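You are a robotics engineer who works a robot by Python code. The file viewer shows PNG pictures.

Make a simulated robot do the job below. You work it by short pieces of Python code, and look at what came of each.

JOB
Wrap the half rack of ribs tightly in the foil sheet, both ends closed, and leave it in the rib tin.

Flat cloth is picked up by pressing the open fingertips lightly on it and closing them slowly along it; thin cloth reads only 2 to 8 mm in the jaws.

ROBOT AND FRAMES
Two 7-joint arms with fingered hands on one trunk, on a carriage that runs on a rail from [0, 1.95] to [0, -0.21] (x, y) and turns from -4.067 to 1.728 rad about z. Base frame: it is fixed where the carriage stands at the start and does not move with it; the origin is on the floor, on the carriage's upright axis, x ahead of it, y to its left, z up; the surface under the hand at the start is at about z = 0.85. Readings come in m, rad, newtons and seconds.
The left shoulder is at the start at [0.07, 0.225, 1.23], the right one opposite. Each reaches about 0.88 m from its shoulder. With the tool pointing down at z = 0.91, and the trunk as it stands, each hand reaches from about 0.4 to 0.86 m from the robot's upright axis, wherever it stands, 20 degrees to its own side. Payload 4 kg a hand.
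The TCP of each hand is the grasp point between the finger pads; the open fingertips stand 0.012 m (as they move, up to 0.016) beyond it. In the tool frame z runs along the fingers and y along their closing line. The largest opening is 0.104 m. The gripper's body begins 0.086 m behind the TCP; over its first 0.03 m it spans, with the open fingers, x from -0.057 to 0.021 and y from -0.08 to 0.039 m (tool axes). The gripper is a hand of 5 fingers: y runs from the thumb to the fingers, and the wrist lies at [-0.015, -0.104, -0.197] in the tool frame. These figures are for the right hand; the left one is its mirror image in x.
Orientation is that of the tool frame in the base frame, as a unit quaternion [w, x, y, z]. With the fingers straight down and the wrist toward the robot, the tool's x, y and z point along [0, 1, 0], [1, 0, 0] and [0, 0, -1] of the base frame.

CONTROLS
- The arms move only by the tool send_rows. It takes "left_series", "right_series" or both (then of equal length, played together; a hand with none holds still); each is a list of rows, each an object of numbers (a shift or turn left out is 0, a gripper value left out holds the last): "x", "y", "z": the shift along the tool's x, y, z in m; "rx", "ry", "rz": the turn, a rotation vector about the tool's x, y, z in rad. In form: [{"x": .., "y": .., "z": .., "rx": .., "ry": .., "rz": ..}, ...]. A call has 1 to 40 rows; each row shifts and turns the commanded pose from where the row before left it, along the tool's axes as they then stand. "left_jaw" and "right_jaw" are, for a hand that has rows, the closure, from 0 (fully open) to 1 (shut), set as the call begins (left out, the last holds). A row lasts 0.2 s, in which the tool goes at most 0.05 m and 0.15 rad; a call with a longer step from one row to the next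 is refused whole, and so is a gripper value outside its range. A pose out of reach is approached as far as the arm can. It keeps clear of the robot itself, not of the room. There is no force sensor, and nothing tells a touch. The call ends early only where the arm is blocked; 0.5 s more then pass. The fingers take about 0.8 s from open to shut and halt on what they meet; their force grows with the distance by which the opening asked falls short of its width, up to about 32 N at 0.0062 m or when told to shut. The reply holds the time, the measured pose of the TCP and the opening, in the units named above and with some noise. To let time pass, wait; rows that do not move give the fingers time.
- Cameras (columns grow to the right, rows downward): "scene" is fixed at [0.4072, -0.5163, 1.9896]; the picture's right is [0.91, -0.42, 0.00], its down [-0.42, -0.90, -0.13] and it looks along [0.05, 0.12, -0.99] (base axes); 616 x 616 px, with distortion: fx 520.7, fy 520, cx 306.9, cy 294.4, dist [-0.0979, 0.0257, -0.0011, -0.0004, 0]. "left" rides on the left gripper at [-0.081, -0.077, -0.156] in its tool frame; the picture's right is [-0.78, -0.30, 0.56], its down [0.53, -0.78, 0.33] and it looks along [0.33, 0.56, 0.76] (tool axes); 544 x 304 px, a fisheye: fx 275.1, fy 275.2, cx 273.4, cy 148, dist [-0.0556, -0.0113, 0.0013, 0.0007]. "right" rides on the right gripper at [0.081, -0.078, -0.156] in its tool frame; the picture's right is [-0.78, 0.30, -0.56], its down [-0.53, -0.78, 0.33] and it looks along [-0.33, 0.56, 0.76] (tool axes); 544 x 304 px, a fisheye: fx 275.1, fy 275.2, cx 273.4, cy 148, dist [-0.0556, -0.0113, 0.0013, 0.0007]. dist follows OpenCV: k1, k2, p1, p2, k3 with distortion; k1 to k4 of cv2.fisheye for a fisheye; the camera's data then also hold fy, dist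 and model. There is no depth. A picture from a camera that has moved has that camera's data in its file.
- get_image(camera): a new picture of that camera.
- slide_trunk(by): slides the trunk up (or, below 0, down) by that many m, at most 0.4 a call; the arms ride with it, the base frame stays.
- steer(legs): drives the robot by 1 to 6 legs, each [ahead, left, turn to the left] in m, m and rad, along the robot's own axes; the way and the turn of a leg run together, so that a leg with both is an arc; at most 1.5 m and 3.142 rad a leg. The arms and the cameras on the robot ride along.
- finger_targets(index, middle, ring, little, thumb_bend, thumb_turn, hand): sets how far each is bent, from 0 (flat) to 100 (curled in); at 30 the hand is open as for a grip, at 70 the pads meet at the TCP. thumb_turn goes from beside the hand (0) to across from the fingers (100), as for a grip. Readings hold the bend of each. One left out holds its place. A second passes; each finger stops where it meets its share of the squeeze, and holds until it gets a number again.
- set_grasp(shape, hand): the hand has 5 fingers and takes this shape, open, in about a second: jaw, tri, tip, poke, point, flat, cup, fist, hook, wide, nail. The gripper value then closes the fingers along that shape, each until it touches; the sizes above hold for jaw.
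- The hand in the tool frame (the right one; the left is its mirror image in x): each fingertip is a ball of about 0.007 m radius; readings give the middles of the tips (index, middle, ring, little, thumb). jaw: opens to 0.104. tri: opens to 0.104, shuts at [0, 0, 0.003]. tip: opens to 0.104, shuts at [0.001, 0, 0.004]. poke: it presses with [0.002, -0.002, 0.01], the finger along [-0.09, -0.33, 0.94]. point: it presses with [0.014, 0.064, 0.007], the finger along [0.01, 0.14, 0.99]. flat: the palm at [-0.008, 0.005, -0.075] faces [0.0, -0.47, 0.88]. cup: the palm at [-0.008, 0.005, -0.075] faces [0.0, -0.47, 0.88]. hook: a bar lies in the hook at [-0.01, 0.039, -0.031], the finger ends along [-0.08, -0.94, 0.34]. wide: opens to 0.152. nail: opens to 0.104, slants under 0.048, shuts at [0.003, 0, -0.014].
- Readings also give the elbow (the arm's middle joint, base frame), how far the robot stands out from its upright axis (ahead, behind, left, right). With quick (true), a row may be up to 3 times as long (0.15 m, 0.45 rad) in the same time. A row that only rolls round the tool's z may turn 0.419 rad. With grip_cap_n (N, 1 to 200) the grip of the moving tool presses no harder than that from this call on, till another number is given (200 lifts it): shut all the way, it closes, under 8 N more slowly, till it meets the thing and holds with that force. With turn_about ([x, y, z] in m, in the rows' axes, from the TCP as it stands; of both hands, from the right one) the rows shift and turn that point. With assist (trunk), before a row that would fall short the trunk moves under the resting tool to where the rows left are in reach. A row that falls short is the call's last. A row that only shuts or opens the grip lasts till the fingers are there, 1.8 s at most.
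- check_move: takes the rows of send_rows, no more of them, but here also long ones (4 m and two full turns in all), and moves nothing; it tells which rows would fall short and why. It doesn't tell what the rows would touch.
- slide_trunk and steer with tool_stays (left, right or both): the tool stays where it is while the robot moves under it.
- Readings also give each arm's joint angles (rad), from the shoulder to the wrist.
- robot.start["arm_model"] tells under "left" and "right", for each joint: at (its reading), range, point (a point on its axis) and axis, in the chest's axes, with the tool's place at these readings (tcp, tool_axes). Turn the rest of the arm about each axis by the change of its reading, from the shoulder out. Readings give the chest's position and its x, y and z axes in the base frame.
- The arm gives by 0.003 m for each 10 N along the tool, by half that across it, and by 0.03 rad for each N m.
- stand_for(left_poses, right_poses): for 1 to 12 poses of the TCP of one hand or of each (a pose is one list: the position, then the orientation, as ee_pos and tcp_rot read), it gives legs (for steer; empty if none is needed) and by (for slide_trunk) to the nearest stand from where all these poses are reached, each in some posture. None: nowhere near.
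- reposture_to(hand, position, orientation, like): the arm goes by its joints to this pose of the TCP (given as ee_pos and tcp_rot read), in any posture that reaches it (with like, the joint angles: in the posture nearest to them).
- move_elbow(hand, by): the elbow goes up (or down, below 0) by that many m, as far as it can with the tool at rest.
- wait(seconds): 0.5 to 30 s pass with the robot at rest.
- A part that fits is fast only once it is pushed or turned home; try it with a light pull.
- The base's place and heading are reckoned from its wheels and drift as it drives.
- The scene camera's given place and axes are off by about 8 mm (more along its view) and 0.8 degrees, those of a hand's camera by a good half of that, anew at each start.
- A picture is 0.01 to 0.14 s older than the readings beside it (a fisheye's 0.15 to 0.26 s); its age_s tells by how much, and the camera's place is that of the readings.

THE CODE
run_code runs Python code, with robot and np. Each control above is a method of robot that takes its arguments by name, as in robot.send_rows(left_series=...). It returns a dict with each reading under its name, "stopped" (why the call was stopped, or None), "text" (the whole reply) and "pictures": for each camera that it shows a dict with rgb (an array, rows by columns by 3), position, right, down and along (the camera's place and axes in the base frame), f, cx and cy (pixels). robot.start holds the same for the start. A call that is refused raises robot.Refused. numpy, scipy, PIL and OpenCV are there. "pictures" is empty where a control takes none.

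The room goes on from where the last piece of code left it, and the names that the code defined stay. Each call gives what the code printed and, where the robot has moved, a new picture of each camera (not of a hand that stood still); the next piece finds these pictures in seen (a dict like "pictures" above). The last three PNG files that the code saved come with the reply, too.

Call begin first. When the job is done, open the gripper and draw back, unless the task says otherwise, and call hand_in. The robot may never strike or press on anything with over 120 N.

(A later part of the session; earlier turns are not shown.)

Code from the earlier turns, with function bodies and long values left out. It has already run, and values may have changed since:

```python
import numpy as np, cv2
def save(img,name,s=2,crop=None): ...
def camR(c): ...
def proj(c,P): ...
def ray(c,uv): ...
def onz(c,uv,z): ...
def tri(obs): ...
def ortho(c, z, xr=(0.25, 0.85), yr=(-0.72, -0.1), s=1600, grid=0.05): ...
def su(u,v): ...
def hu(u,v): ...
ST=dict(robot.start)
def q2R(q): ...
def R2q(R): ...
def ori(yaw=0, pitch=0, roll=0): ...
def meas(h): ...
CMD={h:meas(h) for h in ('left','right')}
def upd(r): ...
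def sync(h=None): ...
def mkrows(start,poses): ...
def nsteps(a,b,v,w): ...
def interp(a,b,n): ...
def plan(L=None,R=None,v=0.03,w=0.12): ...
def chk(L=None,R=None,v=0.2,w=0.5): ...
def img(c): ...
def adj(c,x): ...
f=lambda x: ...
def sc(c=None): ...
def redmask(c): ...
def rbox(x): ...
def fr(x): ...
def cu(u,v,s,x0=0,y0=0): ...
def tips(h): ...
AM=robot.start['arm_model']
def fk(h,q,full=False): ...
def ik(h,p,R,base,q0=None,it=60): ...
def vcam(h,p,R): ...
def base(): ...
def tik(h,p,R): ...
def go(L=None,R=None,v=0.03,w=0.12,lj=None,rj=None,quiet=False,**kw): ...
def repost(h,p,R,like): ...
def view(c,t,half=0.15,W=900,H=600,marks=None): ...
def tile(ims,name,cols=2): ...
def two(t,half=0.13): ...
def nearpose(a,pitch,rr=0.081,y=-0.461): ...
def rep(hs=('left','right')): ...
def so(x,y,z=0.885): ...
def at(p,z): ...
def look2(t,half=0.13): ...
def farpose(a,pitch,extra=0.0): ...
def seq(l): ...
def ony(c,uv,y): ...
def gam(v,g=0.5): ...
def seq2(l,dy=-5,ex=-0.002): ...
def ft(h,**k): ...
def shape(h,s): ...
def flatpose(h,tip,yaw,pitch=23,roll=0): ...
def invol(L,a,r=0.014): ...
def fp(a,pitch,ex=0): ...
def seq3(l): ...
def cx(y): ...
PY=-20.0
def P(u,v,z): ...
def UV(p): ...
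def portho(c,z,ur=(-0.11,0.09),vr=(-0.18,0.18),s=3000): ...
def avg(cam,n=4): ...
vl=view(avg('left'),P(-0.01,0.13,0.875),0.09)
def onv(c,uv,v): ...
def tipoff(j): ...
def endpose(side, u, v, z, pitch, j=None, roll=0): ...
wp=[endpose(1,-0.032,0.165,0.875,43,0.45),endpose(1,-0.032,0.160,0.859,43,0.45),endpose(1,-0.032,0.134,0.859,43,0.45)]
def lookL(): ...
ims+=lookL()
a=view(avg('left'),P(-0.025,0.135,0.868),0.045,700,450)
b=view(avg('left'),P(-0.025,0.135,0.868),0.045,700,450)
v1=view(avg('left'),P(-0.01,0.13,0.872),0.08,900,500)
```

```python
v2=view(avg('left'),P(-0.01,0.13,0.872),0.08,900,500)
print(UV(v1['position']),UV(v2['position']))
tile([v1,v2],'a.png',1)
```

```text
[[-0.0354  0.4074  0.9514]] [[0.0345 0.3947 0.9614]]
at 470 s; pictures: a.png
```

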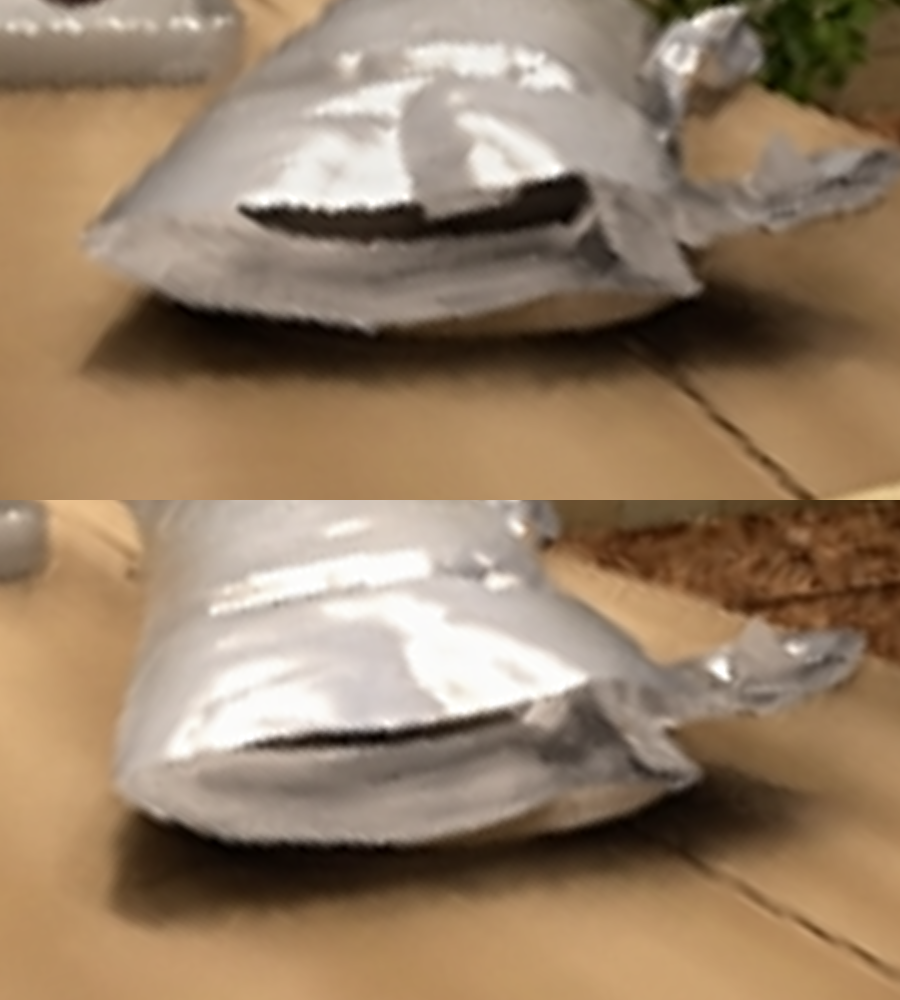

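```python
go(L=[(P(0.03,0.21,0.91),ori(PY-90,42)),endpose(1,-0.015,0.165,0.875,43,0.45)],R=(P(-0.085,0.04,0.94),ori(PY+10,38)),v=0.015,w=0.06,quiet=True)
go(L=[endpose(1,-0.018,0.158,0.8585,43,0.45),endpose(1,-0.018,0.135,0.8585,43,0.45)],v=0.004)
ims=lookL()
for j,v,z in ((0.6,0.134,0.860),(0.75,0.133,0.861),(0.88,0.132,0.863)):
    go(L=endpose(1,-0.018,v,z,43,j),lj=j,v=0.006,grip_cap_n=8,quiet=True); print(UV(tips('left'))[[1,4]])
go(L=[endpose(1,-0.018,0.131,0.865,43,1.0)]*5,lj=1.0); print(UV(tips('left'))[[1,4]])
ims+=lookL(); tile(ims,'a.png')
```

```text
left pos [ 0.4785 -0.3889  0.8867] err [ 0.4 -0.4  1.7] rerr 0.007 w 0.0573 q [ 0.7  0.5 -1.   1.4  2.3 -0.9 -1.6] elb [0.38 0.06 1.  ]
[[-0.0074  0.094   0.8996]
 [-0.0174  0.1358  0.8612]]
[[-0.0066  0.1053  0.8868]
 [-0.0181  0.1268  0.8686]]
[[-0.0058  0.1143  0.88  ]
 [-0.0177  0.1302  0.8699]]
left pos [ 0.4835 -0.372   0.8728] err [-0.3  0.6  0.8] rerr 0.010 w 0.0102 q [ 0.7  0.5 -1.   1.3  2.3 -1.  -1.6] elb [0.38 0.07 1.  ]
[[-0.0073  0.1198  0.8775]
 [-0.0196  0.1323  0.869 ]]
at 480 s; pictures: scene, right, left, a.png
```

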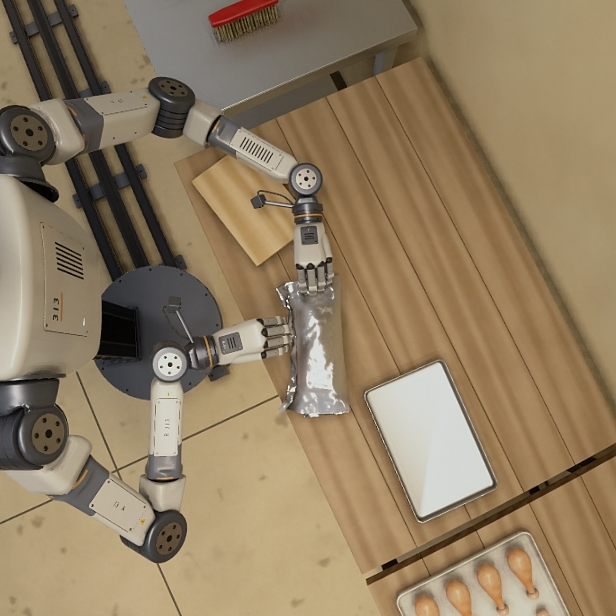

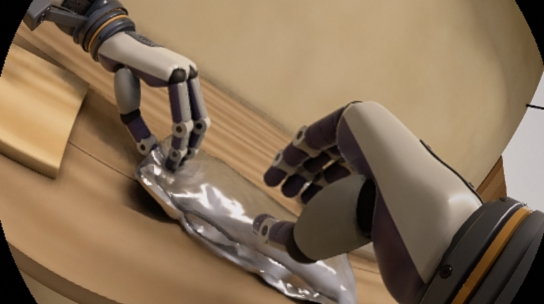

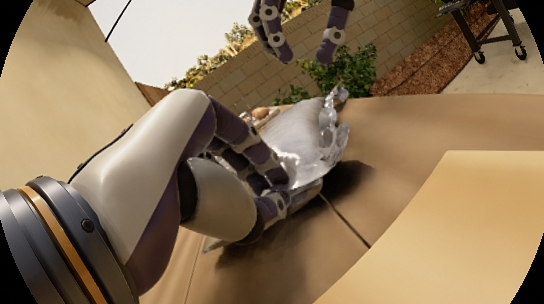

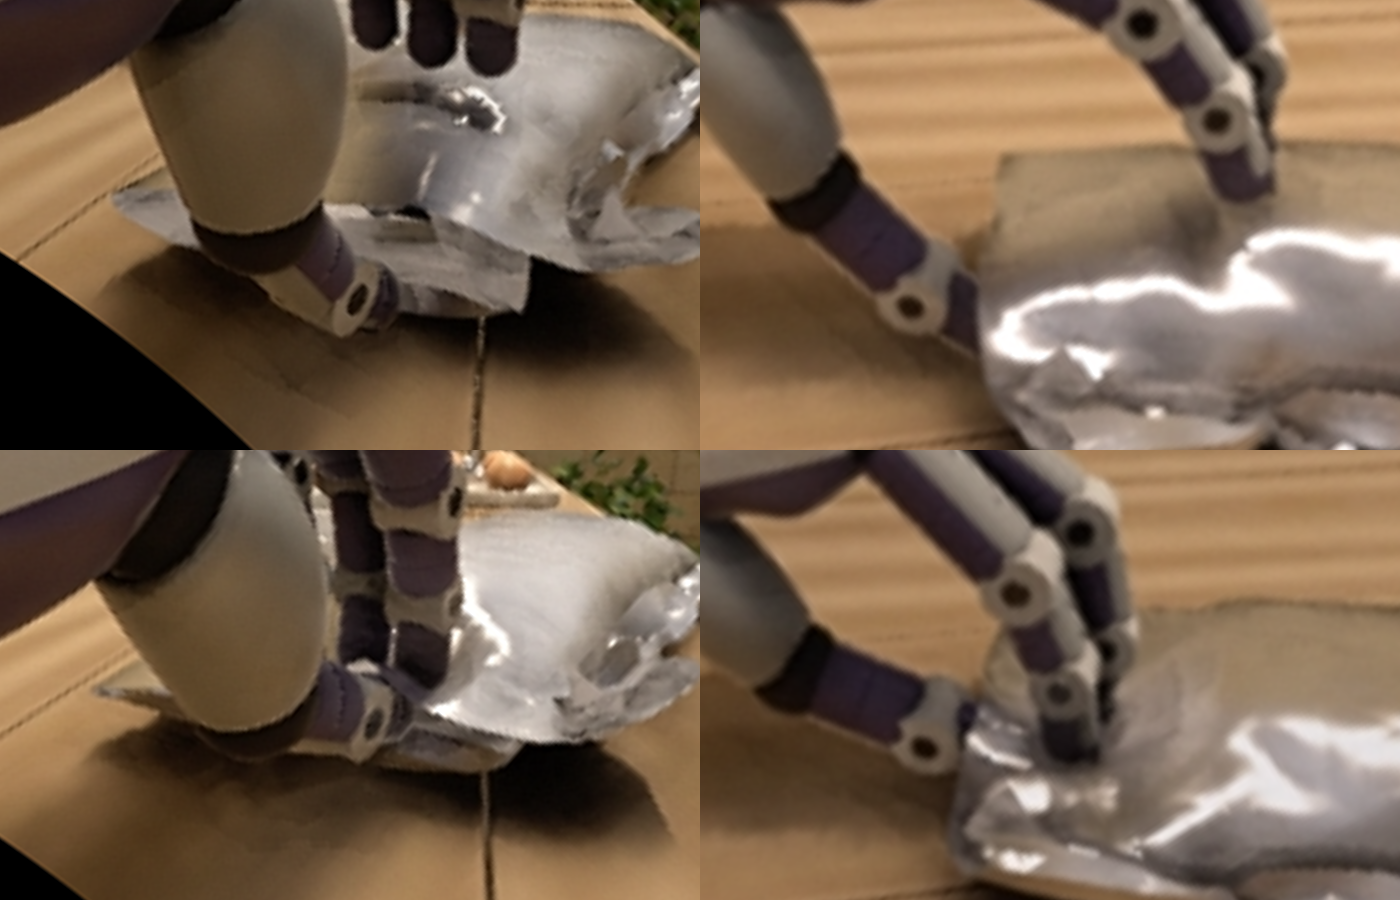

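```python
print(UV(CMD['left'][0]))
go(R=(P(-0.10,0.03,0.945),ori(PY+12,38)),quiet=True)
go(L=[endpose(1,-0.018,0.123,0.877,25),endpose(1,-0.018,0.119,0.881,5)],v=0.003,w=0.04)
ims=lookL()
go(L=[endpose(1,-0.018,0.115,0.886,-18)],v=0.003,w=0.04); print(UV(tips('left')))
ims+=lookL(); tile(ims,'a.png'); save(portho(sc(),0.88),'b.png',1)
```

```text
[[-0.018   0.1279  0.872 ]]
left pos [ 0.4795 -0.3807  0.8821] err [-1.3  0.3  1.1] rerr 0.006 w 0.0016 q [ 1.1  0.5 -1.4  1.6  1.7 -0.9 -0.8] elb [0.45 0.04 1.1 ]
left pos [ 0.4805 -0.3855  0.8878] err [ 1.1 -0.7  1.8] rerr 0.006 w 0.0016 q [ 1.3  0.3 -1.6  1.5  1.5 -1.1 -0.4] elb [ 0.47 -0.04  1.15]
[[-0.0226  0.1104  0.8819]
 [-0.0055  0.111   0.8836]
 [ 0.0098  0.1125  0.8877]
 [ 0.0262  0.1078  0.898 ]
 [-0.0184  0.1213  0.8881]]
at 487 s; pictures: scene, right, left, a.png, b.png
```

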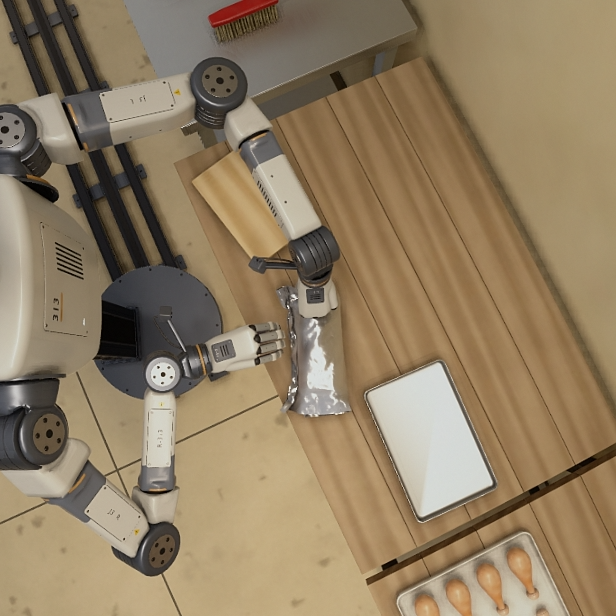

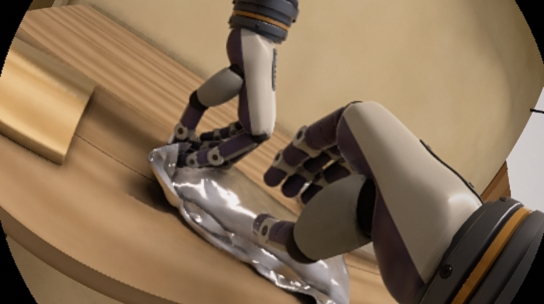

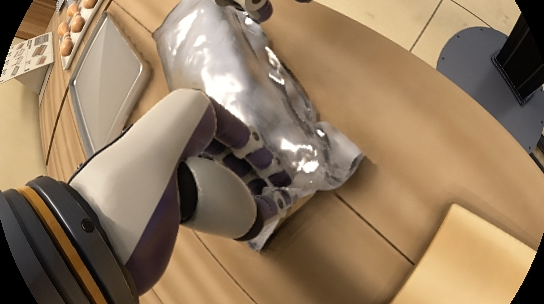

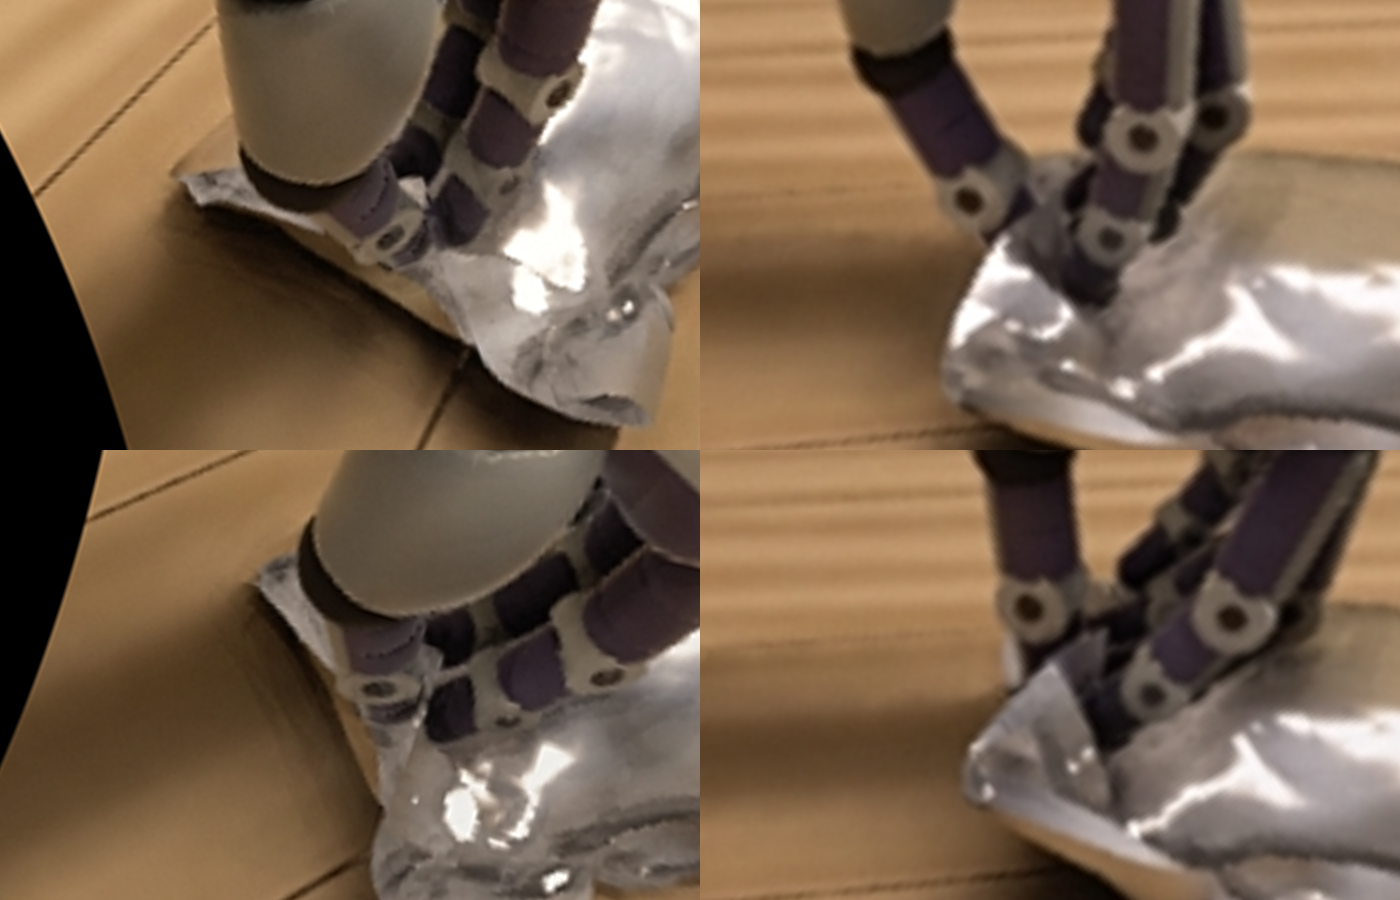

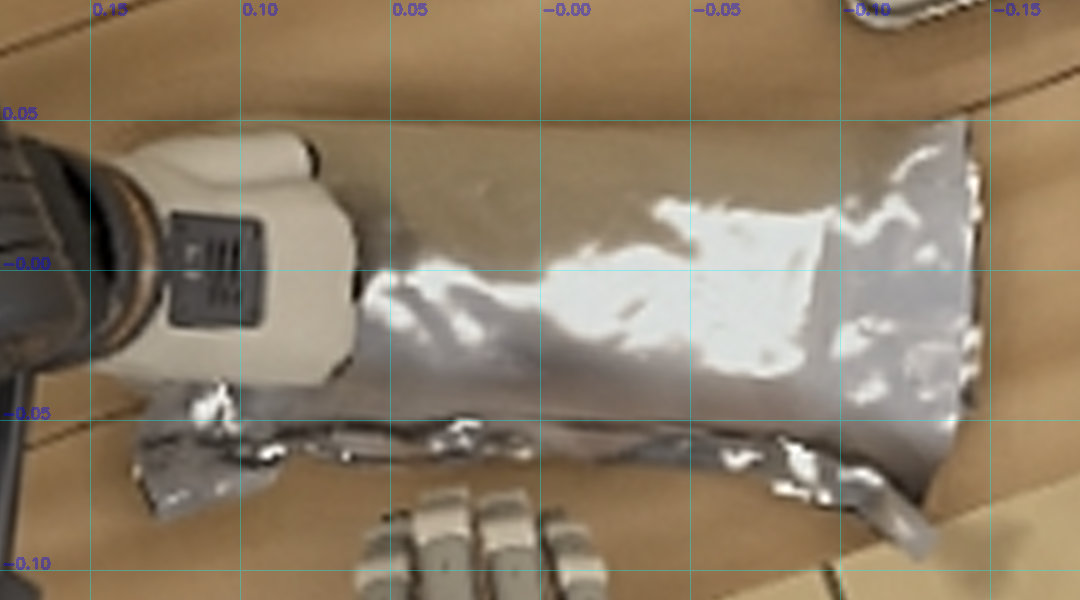

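```python
go(L=endpose(1,-0.018,0.119,0.887,-14),lj=0.86,v=0.002,quiet=True)
go(L=[endpose(1,-0.018,0.113,0.905,-8),endpose(1,-0.018,0.115,0.94,0)],v=0.006,w=0.05,quiet=True)
go(L=[endpose(1,0.0,0.20,0.945,25),(P(0.05,0.235,0.91),ori(PY-90,42))],v=0.02,w=0.08,lj=0.5)
v1=view(avg('left'),P(-0.01,0.12,0.875),0.085,900,500); v2=view(avg('right'),P(-0.01,0.10,0.875),0.085,900,500)
tile([v1,v2],'a.png',1); save(portho(avg('scene'),0.88),'b.png',1)
```

```text
left pos [ 0.5844 -0.2951  0.9099] err [ 0.   0.2 -0.1] rerr 0.013 w 0.0518 q [ 0.8  0.6 -0.9  1.   2.4 -1.3 -1.7] elb [0.41 0.08 1.04]
at 493 s; pictures: scene, left, a.png, b.png
```

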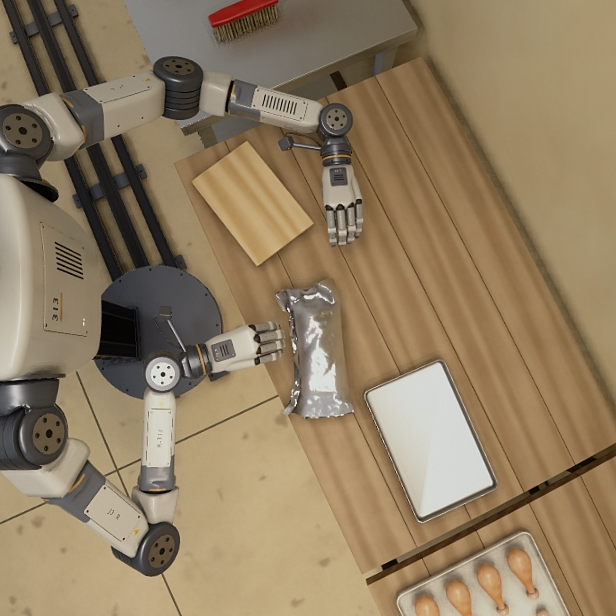

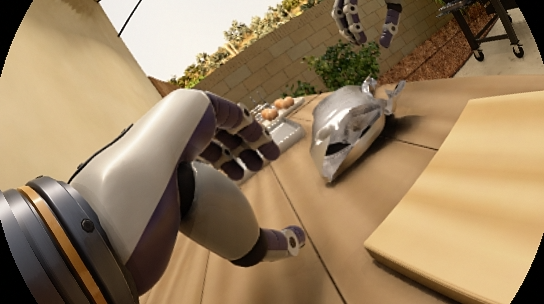

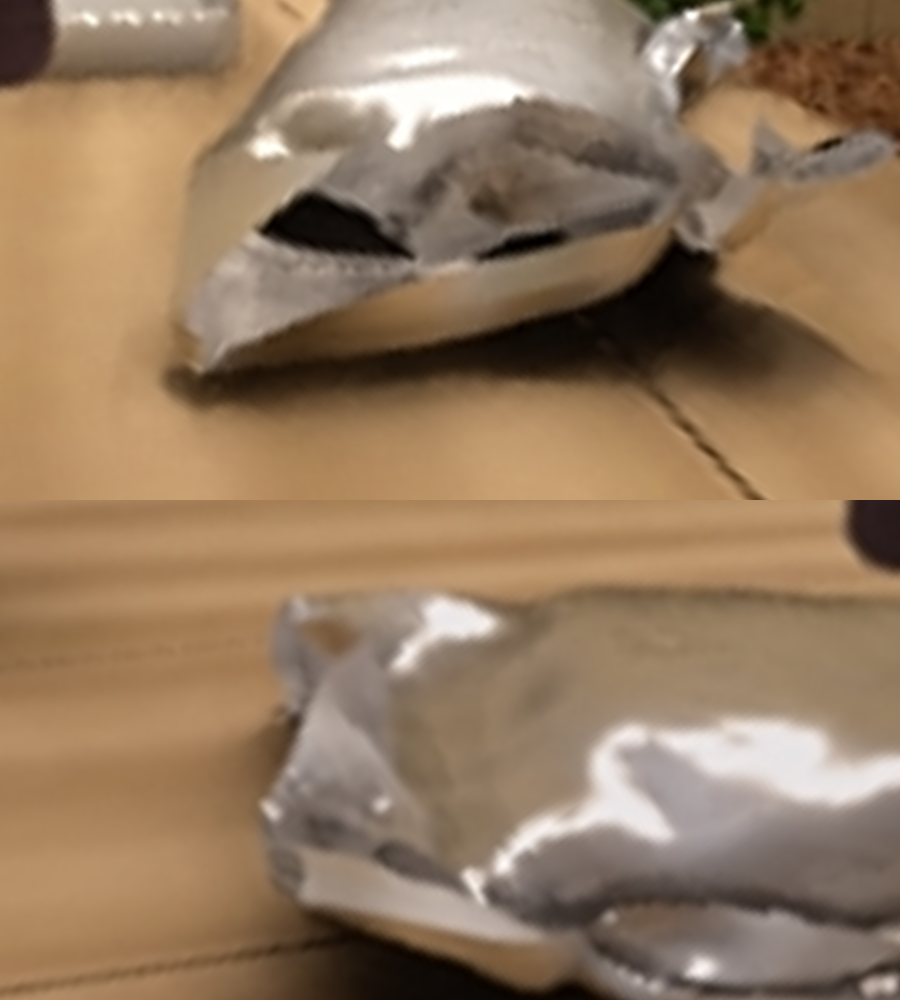

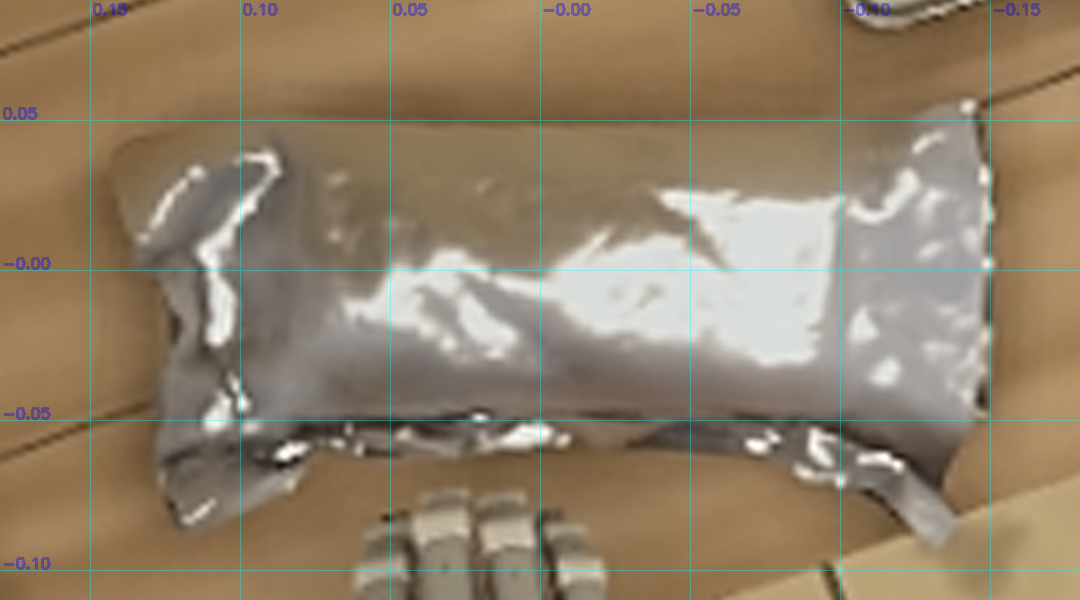

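```python
print(onv(v1,[[200,372],[300,320],[410,275],[560,242],[310,193],[180,330],[500,100]],0.133))
u0=0.016
go(L=[endpose(1,u0,0.175,0.88,40,0.45),endpose(1,u0,0.158,0.8585,40,0.45)],lj=0.45,v=0.012,w=0.06,quiet=True)
go(L=endpose(1,u0,0.130,0.8585,40,0.45),v=0.004)
ims=lookL()
for j,v,z in ((0.6,0.129,0.859),(0.75,0.128,0.860),(0.88,0.127,0.861)):
    go(L=endpose(1,u0,v,z,40,j),lj=j,v=0.006,grip_cap_n=12,quiet=True); print(UV(tips('left'))[[1,4]])
go(L=[endpose(1,u0,0.126,0.863,40,1.0)]*5,lj=1.0); print(UV(tips('left'))[[1,4]])
ims+=lookL(); tile(ims,'a.png')
```

```text
[[ 0.036   0.133   0.8541]
 [ 0.0167  0.133   0.8652]
 [-0.0037  0.133   0.8746]
 [-0.0307  0.133   0.8816]
 [ 0.0142  0.133   0.8897]
 [ 0.0394  0.133   0.8625]
 [-0.0197  0.133   0.9074]]
left pos [ 0.5076 -0.4062  0.8851] err [-0.2 -0.1  1.4] rerr 0.006 w 0.0578 q [ 0.8  0.5 -1.1  1.2  2.3 -0.9 -1.6] elb [0.4  0.04 1.02]
[[0.0278 0.0873 0.8956]
 [0.0172 0.125  0.8639]]
[[0.0271 0.0951 0.8856]
 [0.0153 0.1253 0.8636]]
[[0.0252 0.1048 0.8796]
 [0.0153 0.1271 0.8613]]
left pos [ 0.5143 -0.3912  0.8701] err [ 0.3 -1.9  0.3] rerr 0.006 w 0.0068 q [ 0.8  0.5 -1.   1.2  2.3 -1.  -1.6] elb [0.4  0.04 1.01]
[[0.0281 0.1124 0.8736]
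 [0.0163 0.1223 0.8689]]
at 501 s; pictures: scene, left, a.png
```

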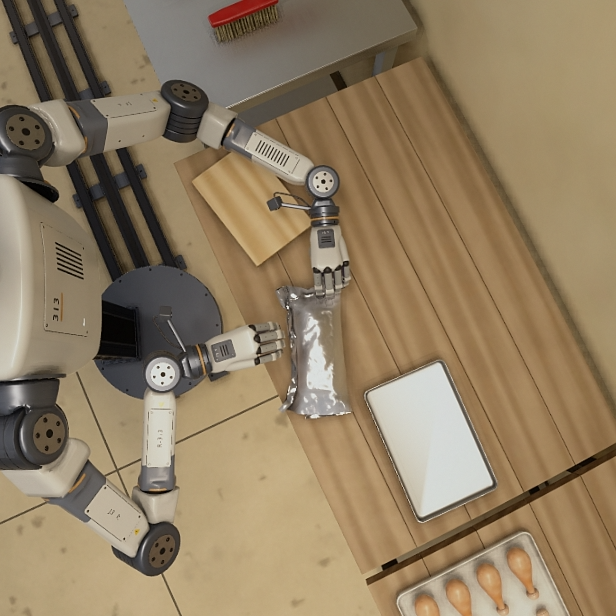

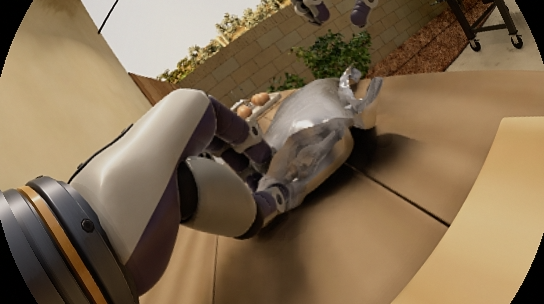

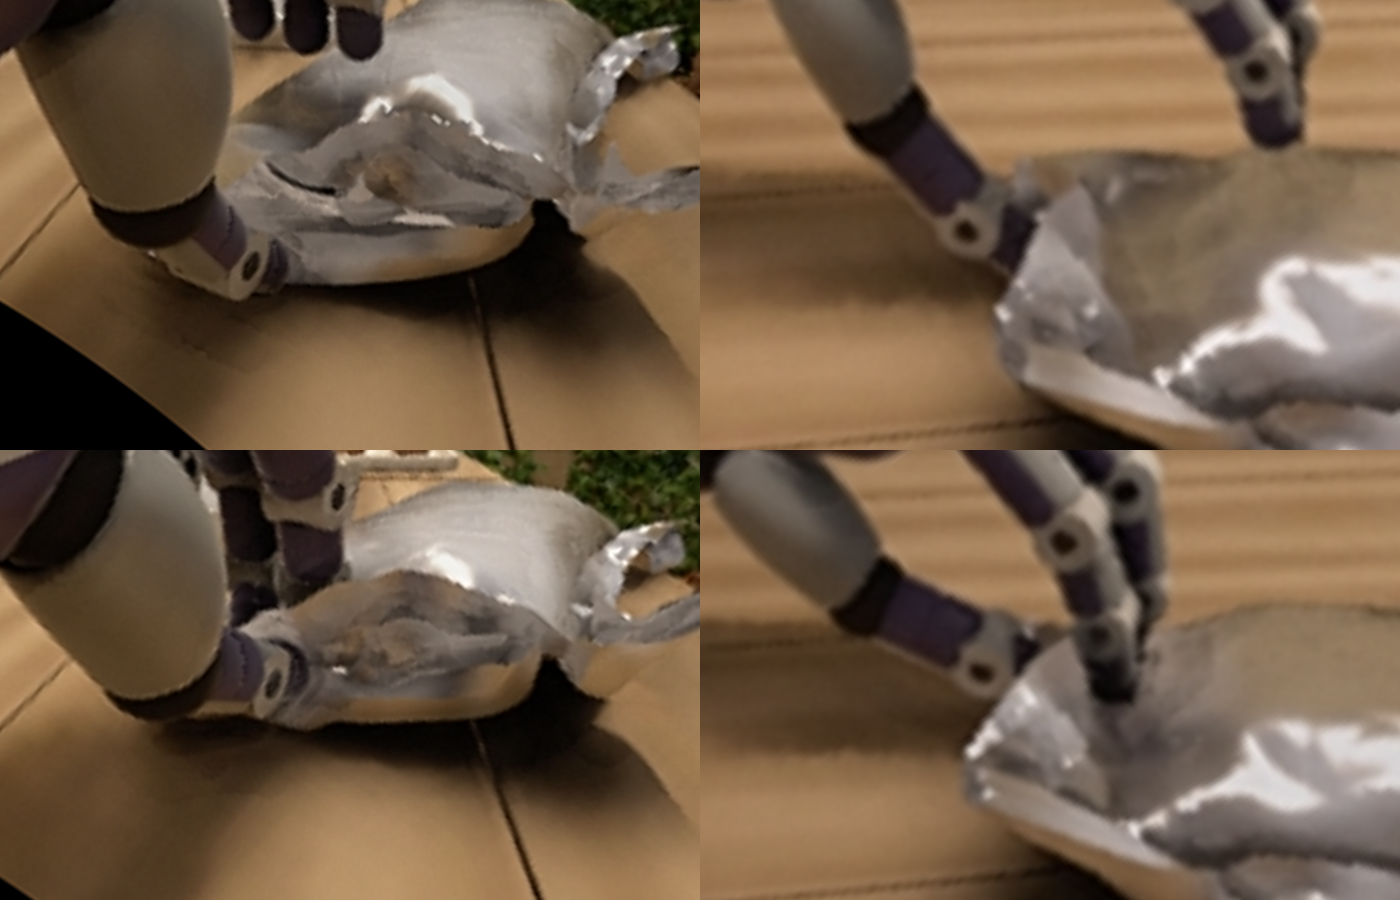

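```python
go(L=[endpose(1,u0,0.118,0.872,22),endpose(1,u0,0.115,0.876,0),endpose(1,u0,0.113,0.881,-12)],v=0.003,w=0.04)
ims=lookL()
go(L=endpose(1,u0,0.118,0.882,-8),lj=0.86,v=0.002,quiet=True)
go(L=[endpose(1,u0,0.114,0.905,-4),endpose(1,u0,0.115,0.94,0)],v=0.006,w=0.05,quiet=True)
go(L=[endpose(1,0.02,0.20,0.945,25),(P(0.05,0.235,0.91),ori(PY-90,42))],v=0.02,w=0.08,lj=0.5)
ims+=[view(avg('left'),P(-0.01,0.12,0.875),0.085,700,450),view(avg('right'),P(-0.01,0.10,0.875),0.085,700,450)]
tile(ims,'a.png'); save(portho(avg('scene'),0.88),'b.png',1)
```

```text
left pos [ 0.5095 -0.3979  0.8832] err [-1.2  0.4  2.2] rerr 0.013 w 0.0057 q [ 1.3  0.3 -1.6  1.4  1.6 -1.  -0.6] elb [ 0.47 -0.04  1.16]
left pos [ 0.5832 -0.295   0.9101] err [-1.2  0.3  0.1] rerr 0.009 w 0.0509 q [ 0.9  0.6 -1.   1.1  2.5 -1.2 -1.7] elb [0.41 0.08 1.05]
at 513 s; pictures: scene, left, a.png, b.png
```

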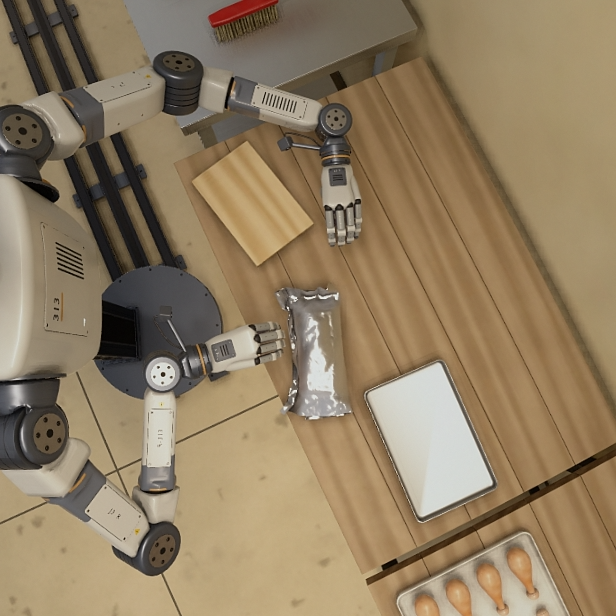

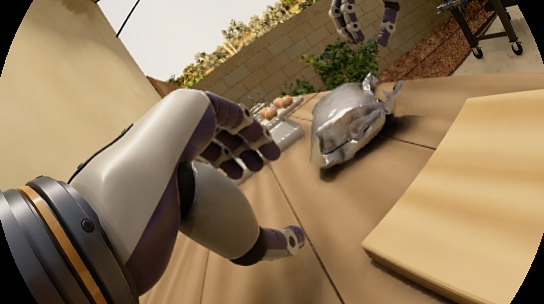

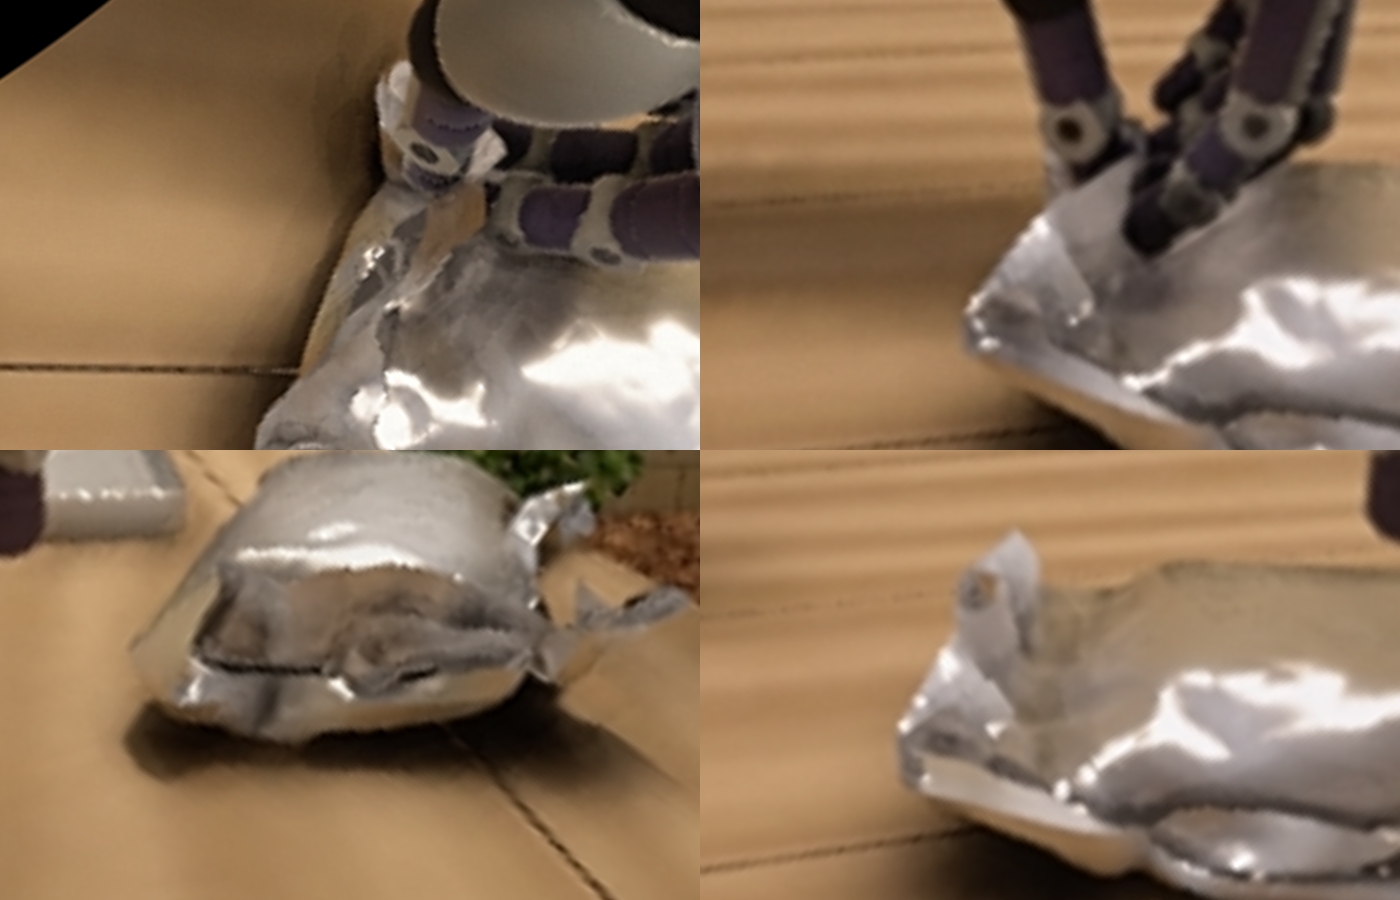

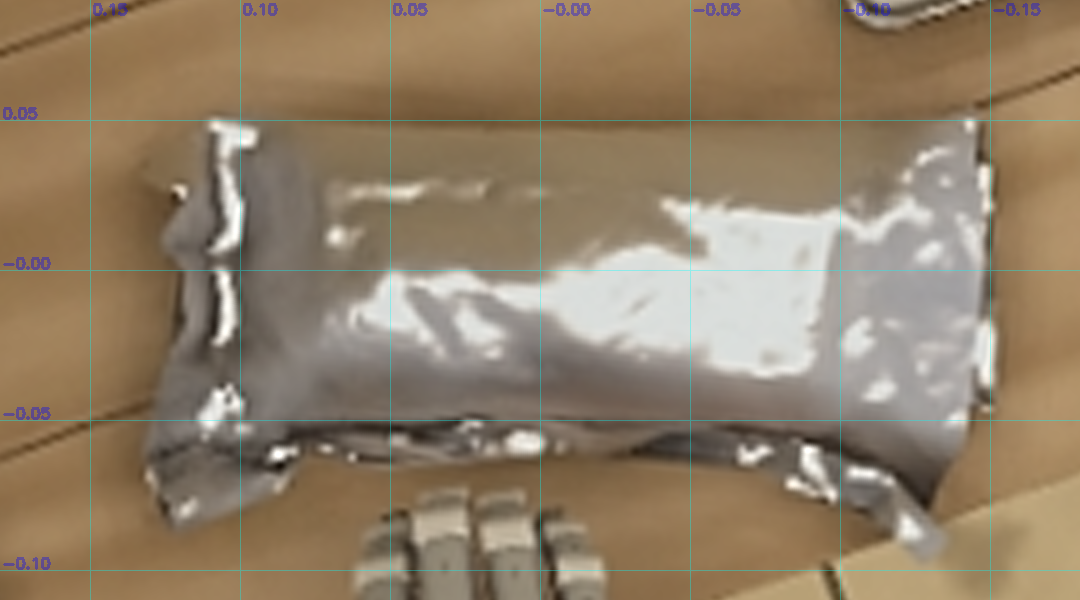

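```python
import inspect
c=sc()
save(portho(c,0.885),'p.png',1)
rep()
```

```text
left pos [ 0.5832 -0.295   0.9101] err [-1.2  0.3  0.1] rerr 0.009 w 0.0509 q [ 0.9  0.6 -1.   1.1  2.5 -1.2 -1.7] elb [0.41 0.08 1.05]
right pos [ 0.372  -0.4353  0.9446] err [-1.3  1.3 -0.4] rerr 0.005 w 0.0197 q [ 0.4  0.8 -1.2  2.4 -0.6 -1.3  1.3] elb [ 0.  -0.7  1. ]
at 513 s; pictures: p.png
```

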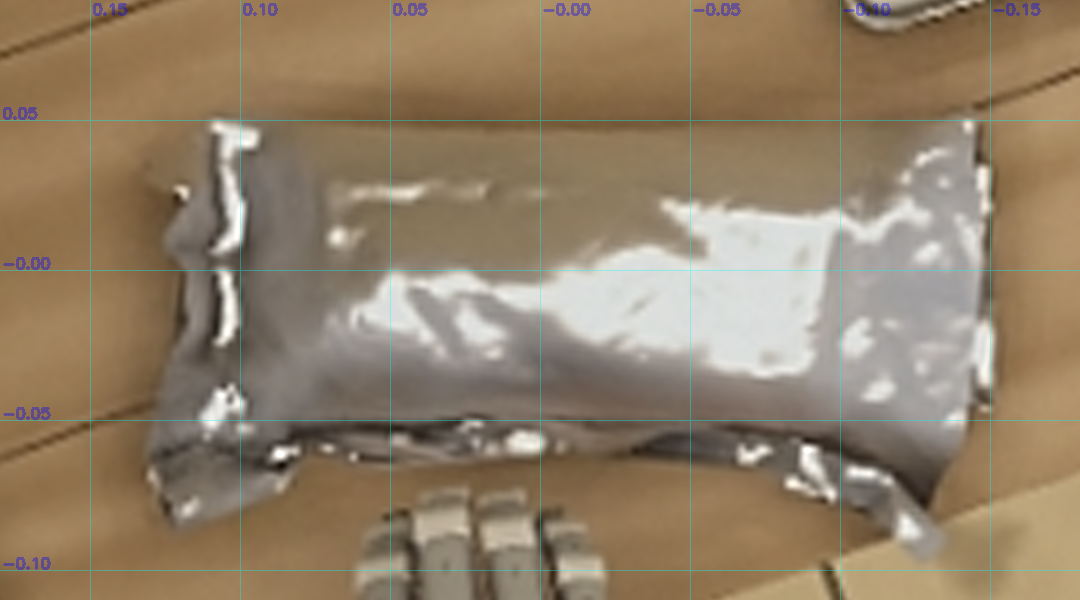

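```python
save(c,'s.png',2)
for u in (-0.02,0.015):
  for (v,z,pit,j) in [(0.16,0.93,40,0.45),(0.16,0.8585,42,0.45),(0.13,0.8585,42,0.45),(0.118,0.872,22,None),(0.113,0.881,-12,None)]:
    p,R=endpose(-1,u,v,z,pit,j)
    e,q,el=ik('right',p,R,base(),[1.0,0.7,-0.8,1.6,1.0,-1.2,0.5]); print(u,v,z,pit,p,'%.4f'%e,np.round(q,2),np.round(el,2), 'wrist',p+R@[-0.015,-0.104,-0.197])
print(AM['right']['range'])
```

```text
-0.02 0.16 0.93 40 [ 0.3922 -0.6187  0.9552] 0.0000 [ 0.5   0.87 -0.42  1.34  2.28 -1.48 -1.51] [ 0.03 -0.72  1.04] wrist [ 0.3357 -0.8177  1.0392]
-0.02 0.16 0.8585 42 [ 0.3918 -0.6195  0.8846] 0.0001 [ 0.47  0.78 -0.45  1.16  2.26 -1.53 -1.7 ] [ 0.04 -0.71  1.02] wrist [ 0.3344 -0.8212  0.9614]
-0.02 0.13 0.8585 42 [ 0.4021 -0.5913  0.8846] 0.0000 [ 0.46  0.76 -0.47  1.23  2.24 -1.46 -1.66] [ 0.04 -0.7   1.01] wrist [ 0.3447 -0.793   0.9614]
-0.02 0.118 0.872 22 [ 0.3978 -0.603   0.872 ] 0.0002 [ 0.55  0.88 -0.64  1.41  2.03 -1.31 -1.48] [ 0.04 -0.73  1.05] wrist [ 0.3537 -0.7681  1.0157]
-0.02 0.113 0.881 -12 [ 0.3996 -0.5983  0.881 ] 0.0000 [ 0.85  0.88 -0.96  1.67  1.49 -1.36 -0.94] [ 0.08 -0.74  1.09] wrist [ 0.3929 -0.6606  1.0953]
0.015 0.16 0.93 40 [ 0.425  -0.6307  0.9552] 0.0000 [ 0.63  0.79 -0.46  1.18  2.23 -1.54 -1.53] [ 0.07 -0.72  1.04] wrist [ 0.3686 -0.8297  1.0392]
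0.015 0.16 0.8585 42 [ 0.4247 -0.6315  0.8846] 0.0001 [ 0.61  0.7  -0.49  0.97  2.21 -1.59 -1.72] [ 0.08 -0.7   1.02] wrist [ 0.3673 -0.8331  0.9614]
0.015 0.13 0.8585 42 [ 0.435  -0.6033  0.8846] 0.0000 [ 0.59  0.68 -0.5   1.05  2.2  -1.52 -1.68] [ 0.08 -0.69  1.01] wrist [ 0.3776 -0.8049  0.9614]
0.015 0.118 0.872 22 [ 0.4307 -0.615   0.872 ] 0.0003 [ 0.66  0.79 -0.66  1.25  1.99 -1.37 -1.51] [ 0.07 -0.72  1.04] wrist [ 0.3866 -0.7801  1.0157]
0.015 0.113 0.881 -12 [ 0.4324 -0.6103  0.881 ] 0.0000 [ 0.91  0.8  -0.97  1.52  1.49 -1.39 -1.01] [ 0.11 -0.73  1.09] wrist [ 0.4258 -0.6725  1.0953]
[[-1.15192, 2.96706], [-0.40143, 2.56563], [-2.56563, 2.56563], [0.03491, 2.51327], [-2.86234, 2.86234], [-2.00713, 2.00713], [-3.00197, 3.00197]]
at 513 s; pictures: s.png
```

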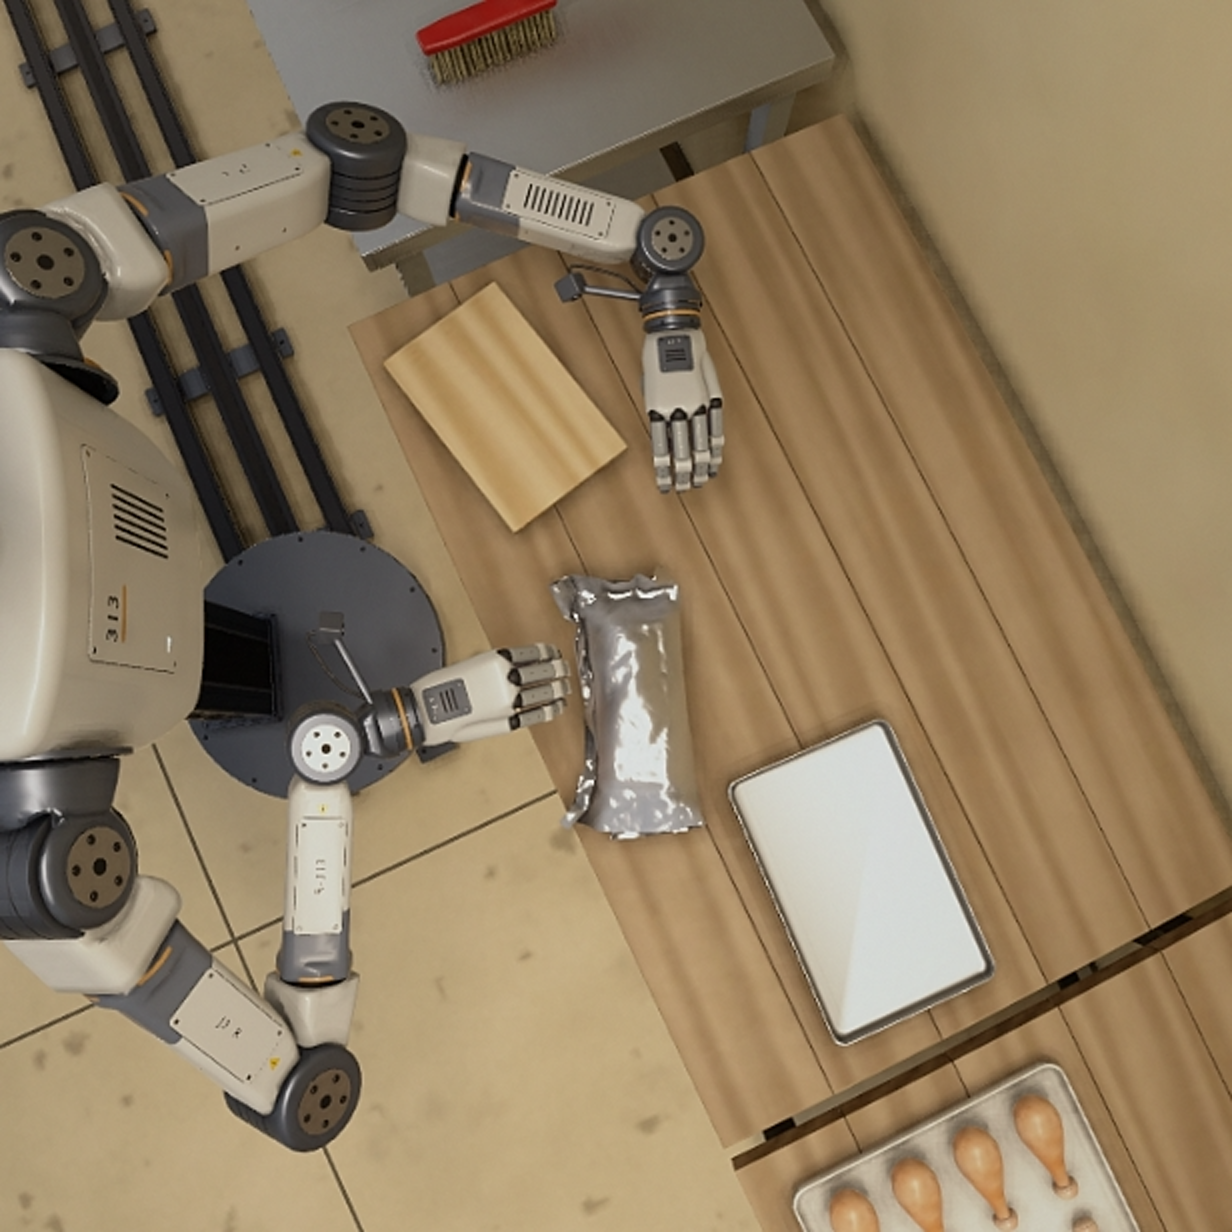

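```python
path=[(P(-0.10,0.03,1.0),ori(-8,30)),(P(-0.03,-0.10,1.0),ori(30,15)),endpose(-1,-0.018,0.17,0.96,25)]
r=chk(R=path)
```

```text
right hand would fall short: row 1, 2, 3 (row 1: joint 4 at its end (1 is at the shoulder); short by 0.033 m and 0.087 rad; another posture of the arm reaches the last pose; with assist the robot looks for a place from which the rows are in reach)
right fingertips at the last pose, as now bent (base frame): [[0.382, -0.634, 0.964], [0.398, -0.639, 0.964], [0.413, -0.646, 0.968], [0.426, -0.654, 0.98], [0.377, -0.666, 0.95]]
at 513 s; pictures: scene
```

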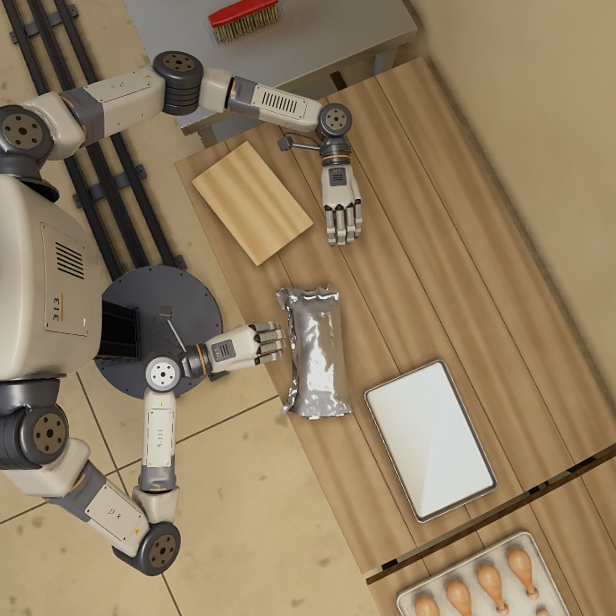

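```python
path=[(P(-0.06,0.0,0.96),ori(0,30)),(P(-0.02,-0.08,0.97),ori(30,15)),endpose(-1,-0.018,0.17,0.96,25)]
r=chk(R=path)
q=np.array(ST['right_joint angles']); cur=CMD['right']
for pp in path:
    for x in interp(cur,pp,4):
        e,q,el=ik('right',x[0],x[1],base(),q); print('%.4f'%e,np.round(q,2),np.round(el,2))
    cur=pp
```

```text
every row is in reach
right fingertips at the last pose, as now bent (base frame): [[0.382, -0.634, 0.964], [0.398, -0.639, 0.964], [0.413, -0.646, 0.968], [0.425, -0.654, 0.98], [0.376, -0.666, 0.95]]
0.0000 [ 0.41  0.87 -1.19  2.46 -0.51 -1.22  1.3 ] [ 0.01 -0.71  1.02]
0.0000 [ 0.46  0.92 -1.17  2.45 -0.38 -1.16  1.28] [ 0.01 -0.72  1.03]
0.0000 [ 0.52  0.97 -1.14  2.44 -0.26 -1.1   1.26] [ 0.01 -0.73  1.05]
0.0000 [ 0.58  1.01 -1.13  2.43 -0.13 -1.04  1.23] [ 0.01 -0.74  1.07]
0.0002 [ 0.68  1.14 -1.14  2.38  0.12 -0.81  1.1 ] [-0.   -0.76  1.11]
0.0000 [ 0.84  1.22 -1.21  2.29  0.45 -0.62  0.85] [-0.01 -0.77  1.14]
0.0000 [ 1.04  1.27 -1.35  2.19  0.91 -0.49  0.43] [-0.01 -0.78  1.17]
0.0000 [ 1.2   1.27 -1.45  2.06  1.45 -0.51 -0.11] [-0.   -0.78  1.19]
0.0003 [ 1.16  1.29 -1.42  1.93  2.   -0.56 -0.77] [-0.01 -0.78  1.19]
0.0000 [ 1.09  1.28 -1.33  1.77  2.32 -0.76 -1.19] [-0.01 -0.78  1.18]
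0.0000 [ 1.06  1.23 -1.28  1.6   2.46 -1.   -1.45] [ 0.   -0.78  1.17]
0.0002 [ 1.06  1.16 -1.26  1.41  2.52 -1.26 -1.63] [ 0.02 -0.78  1.16]
at 513 s; pictures: scene
```

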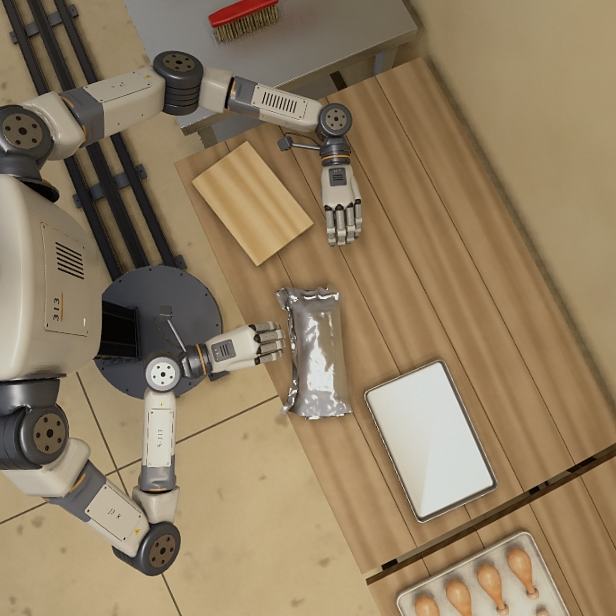

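```python
path=[(P(-0.06,0.0,0.96),ori(0,25)),(P(-0.02,-0.08,0.97),ori(30,0)),endpose(-1,-0.018,0.17,0.96,15),endpose(-1,-0.018,0.185,0.90,40,0.8)]
go(R=path,v=0.03,w=0.1)
tile([view(img('right'),P(-0.01,-0.135,0.875),0.1,900,550)],'a.png',1)
```

```text
right pos [ 0.3823 -0.6546  0.9142] err [1.6 1.4 0.7] rerr 0.009 w 0.0197 q [ 0.7  1.  -0.9  1.1  2.6 -1.4 -1.8] elb [ 0.03 -0.75  1.09]
at 518 s; pictures: scene, right, a.png
```

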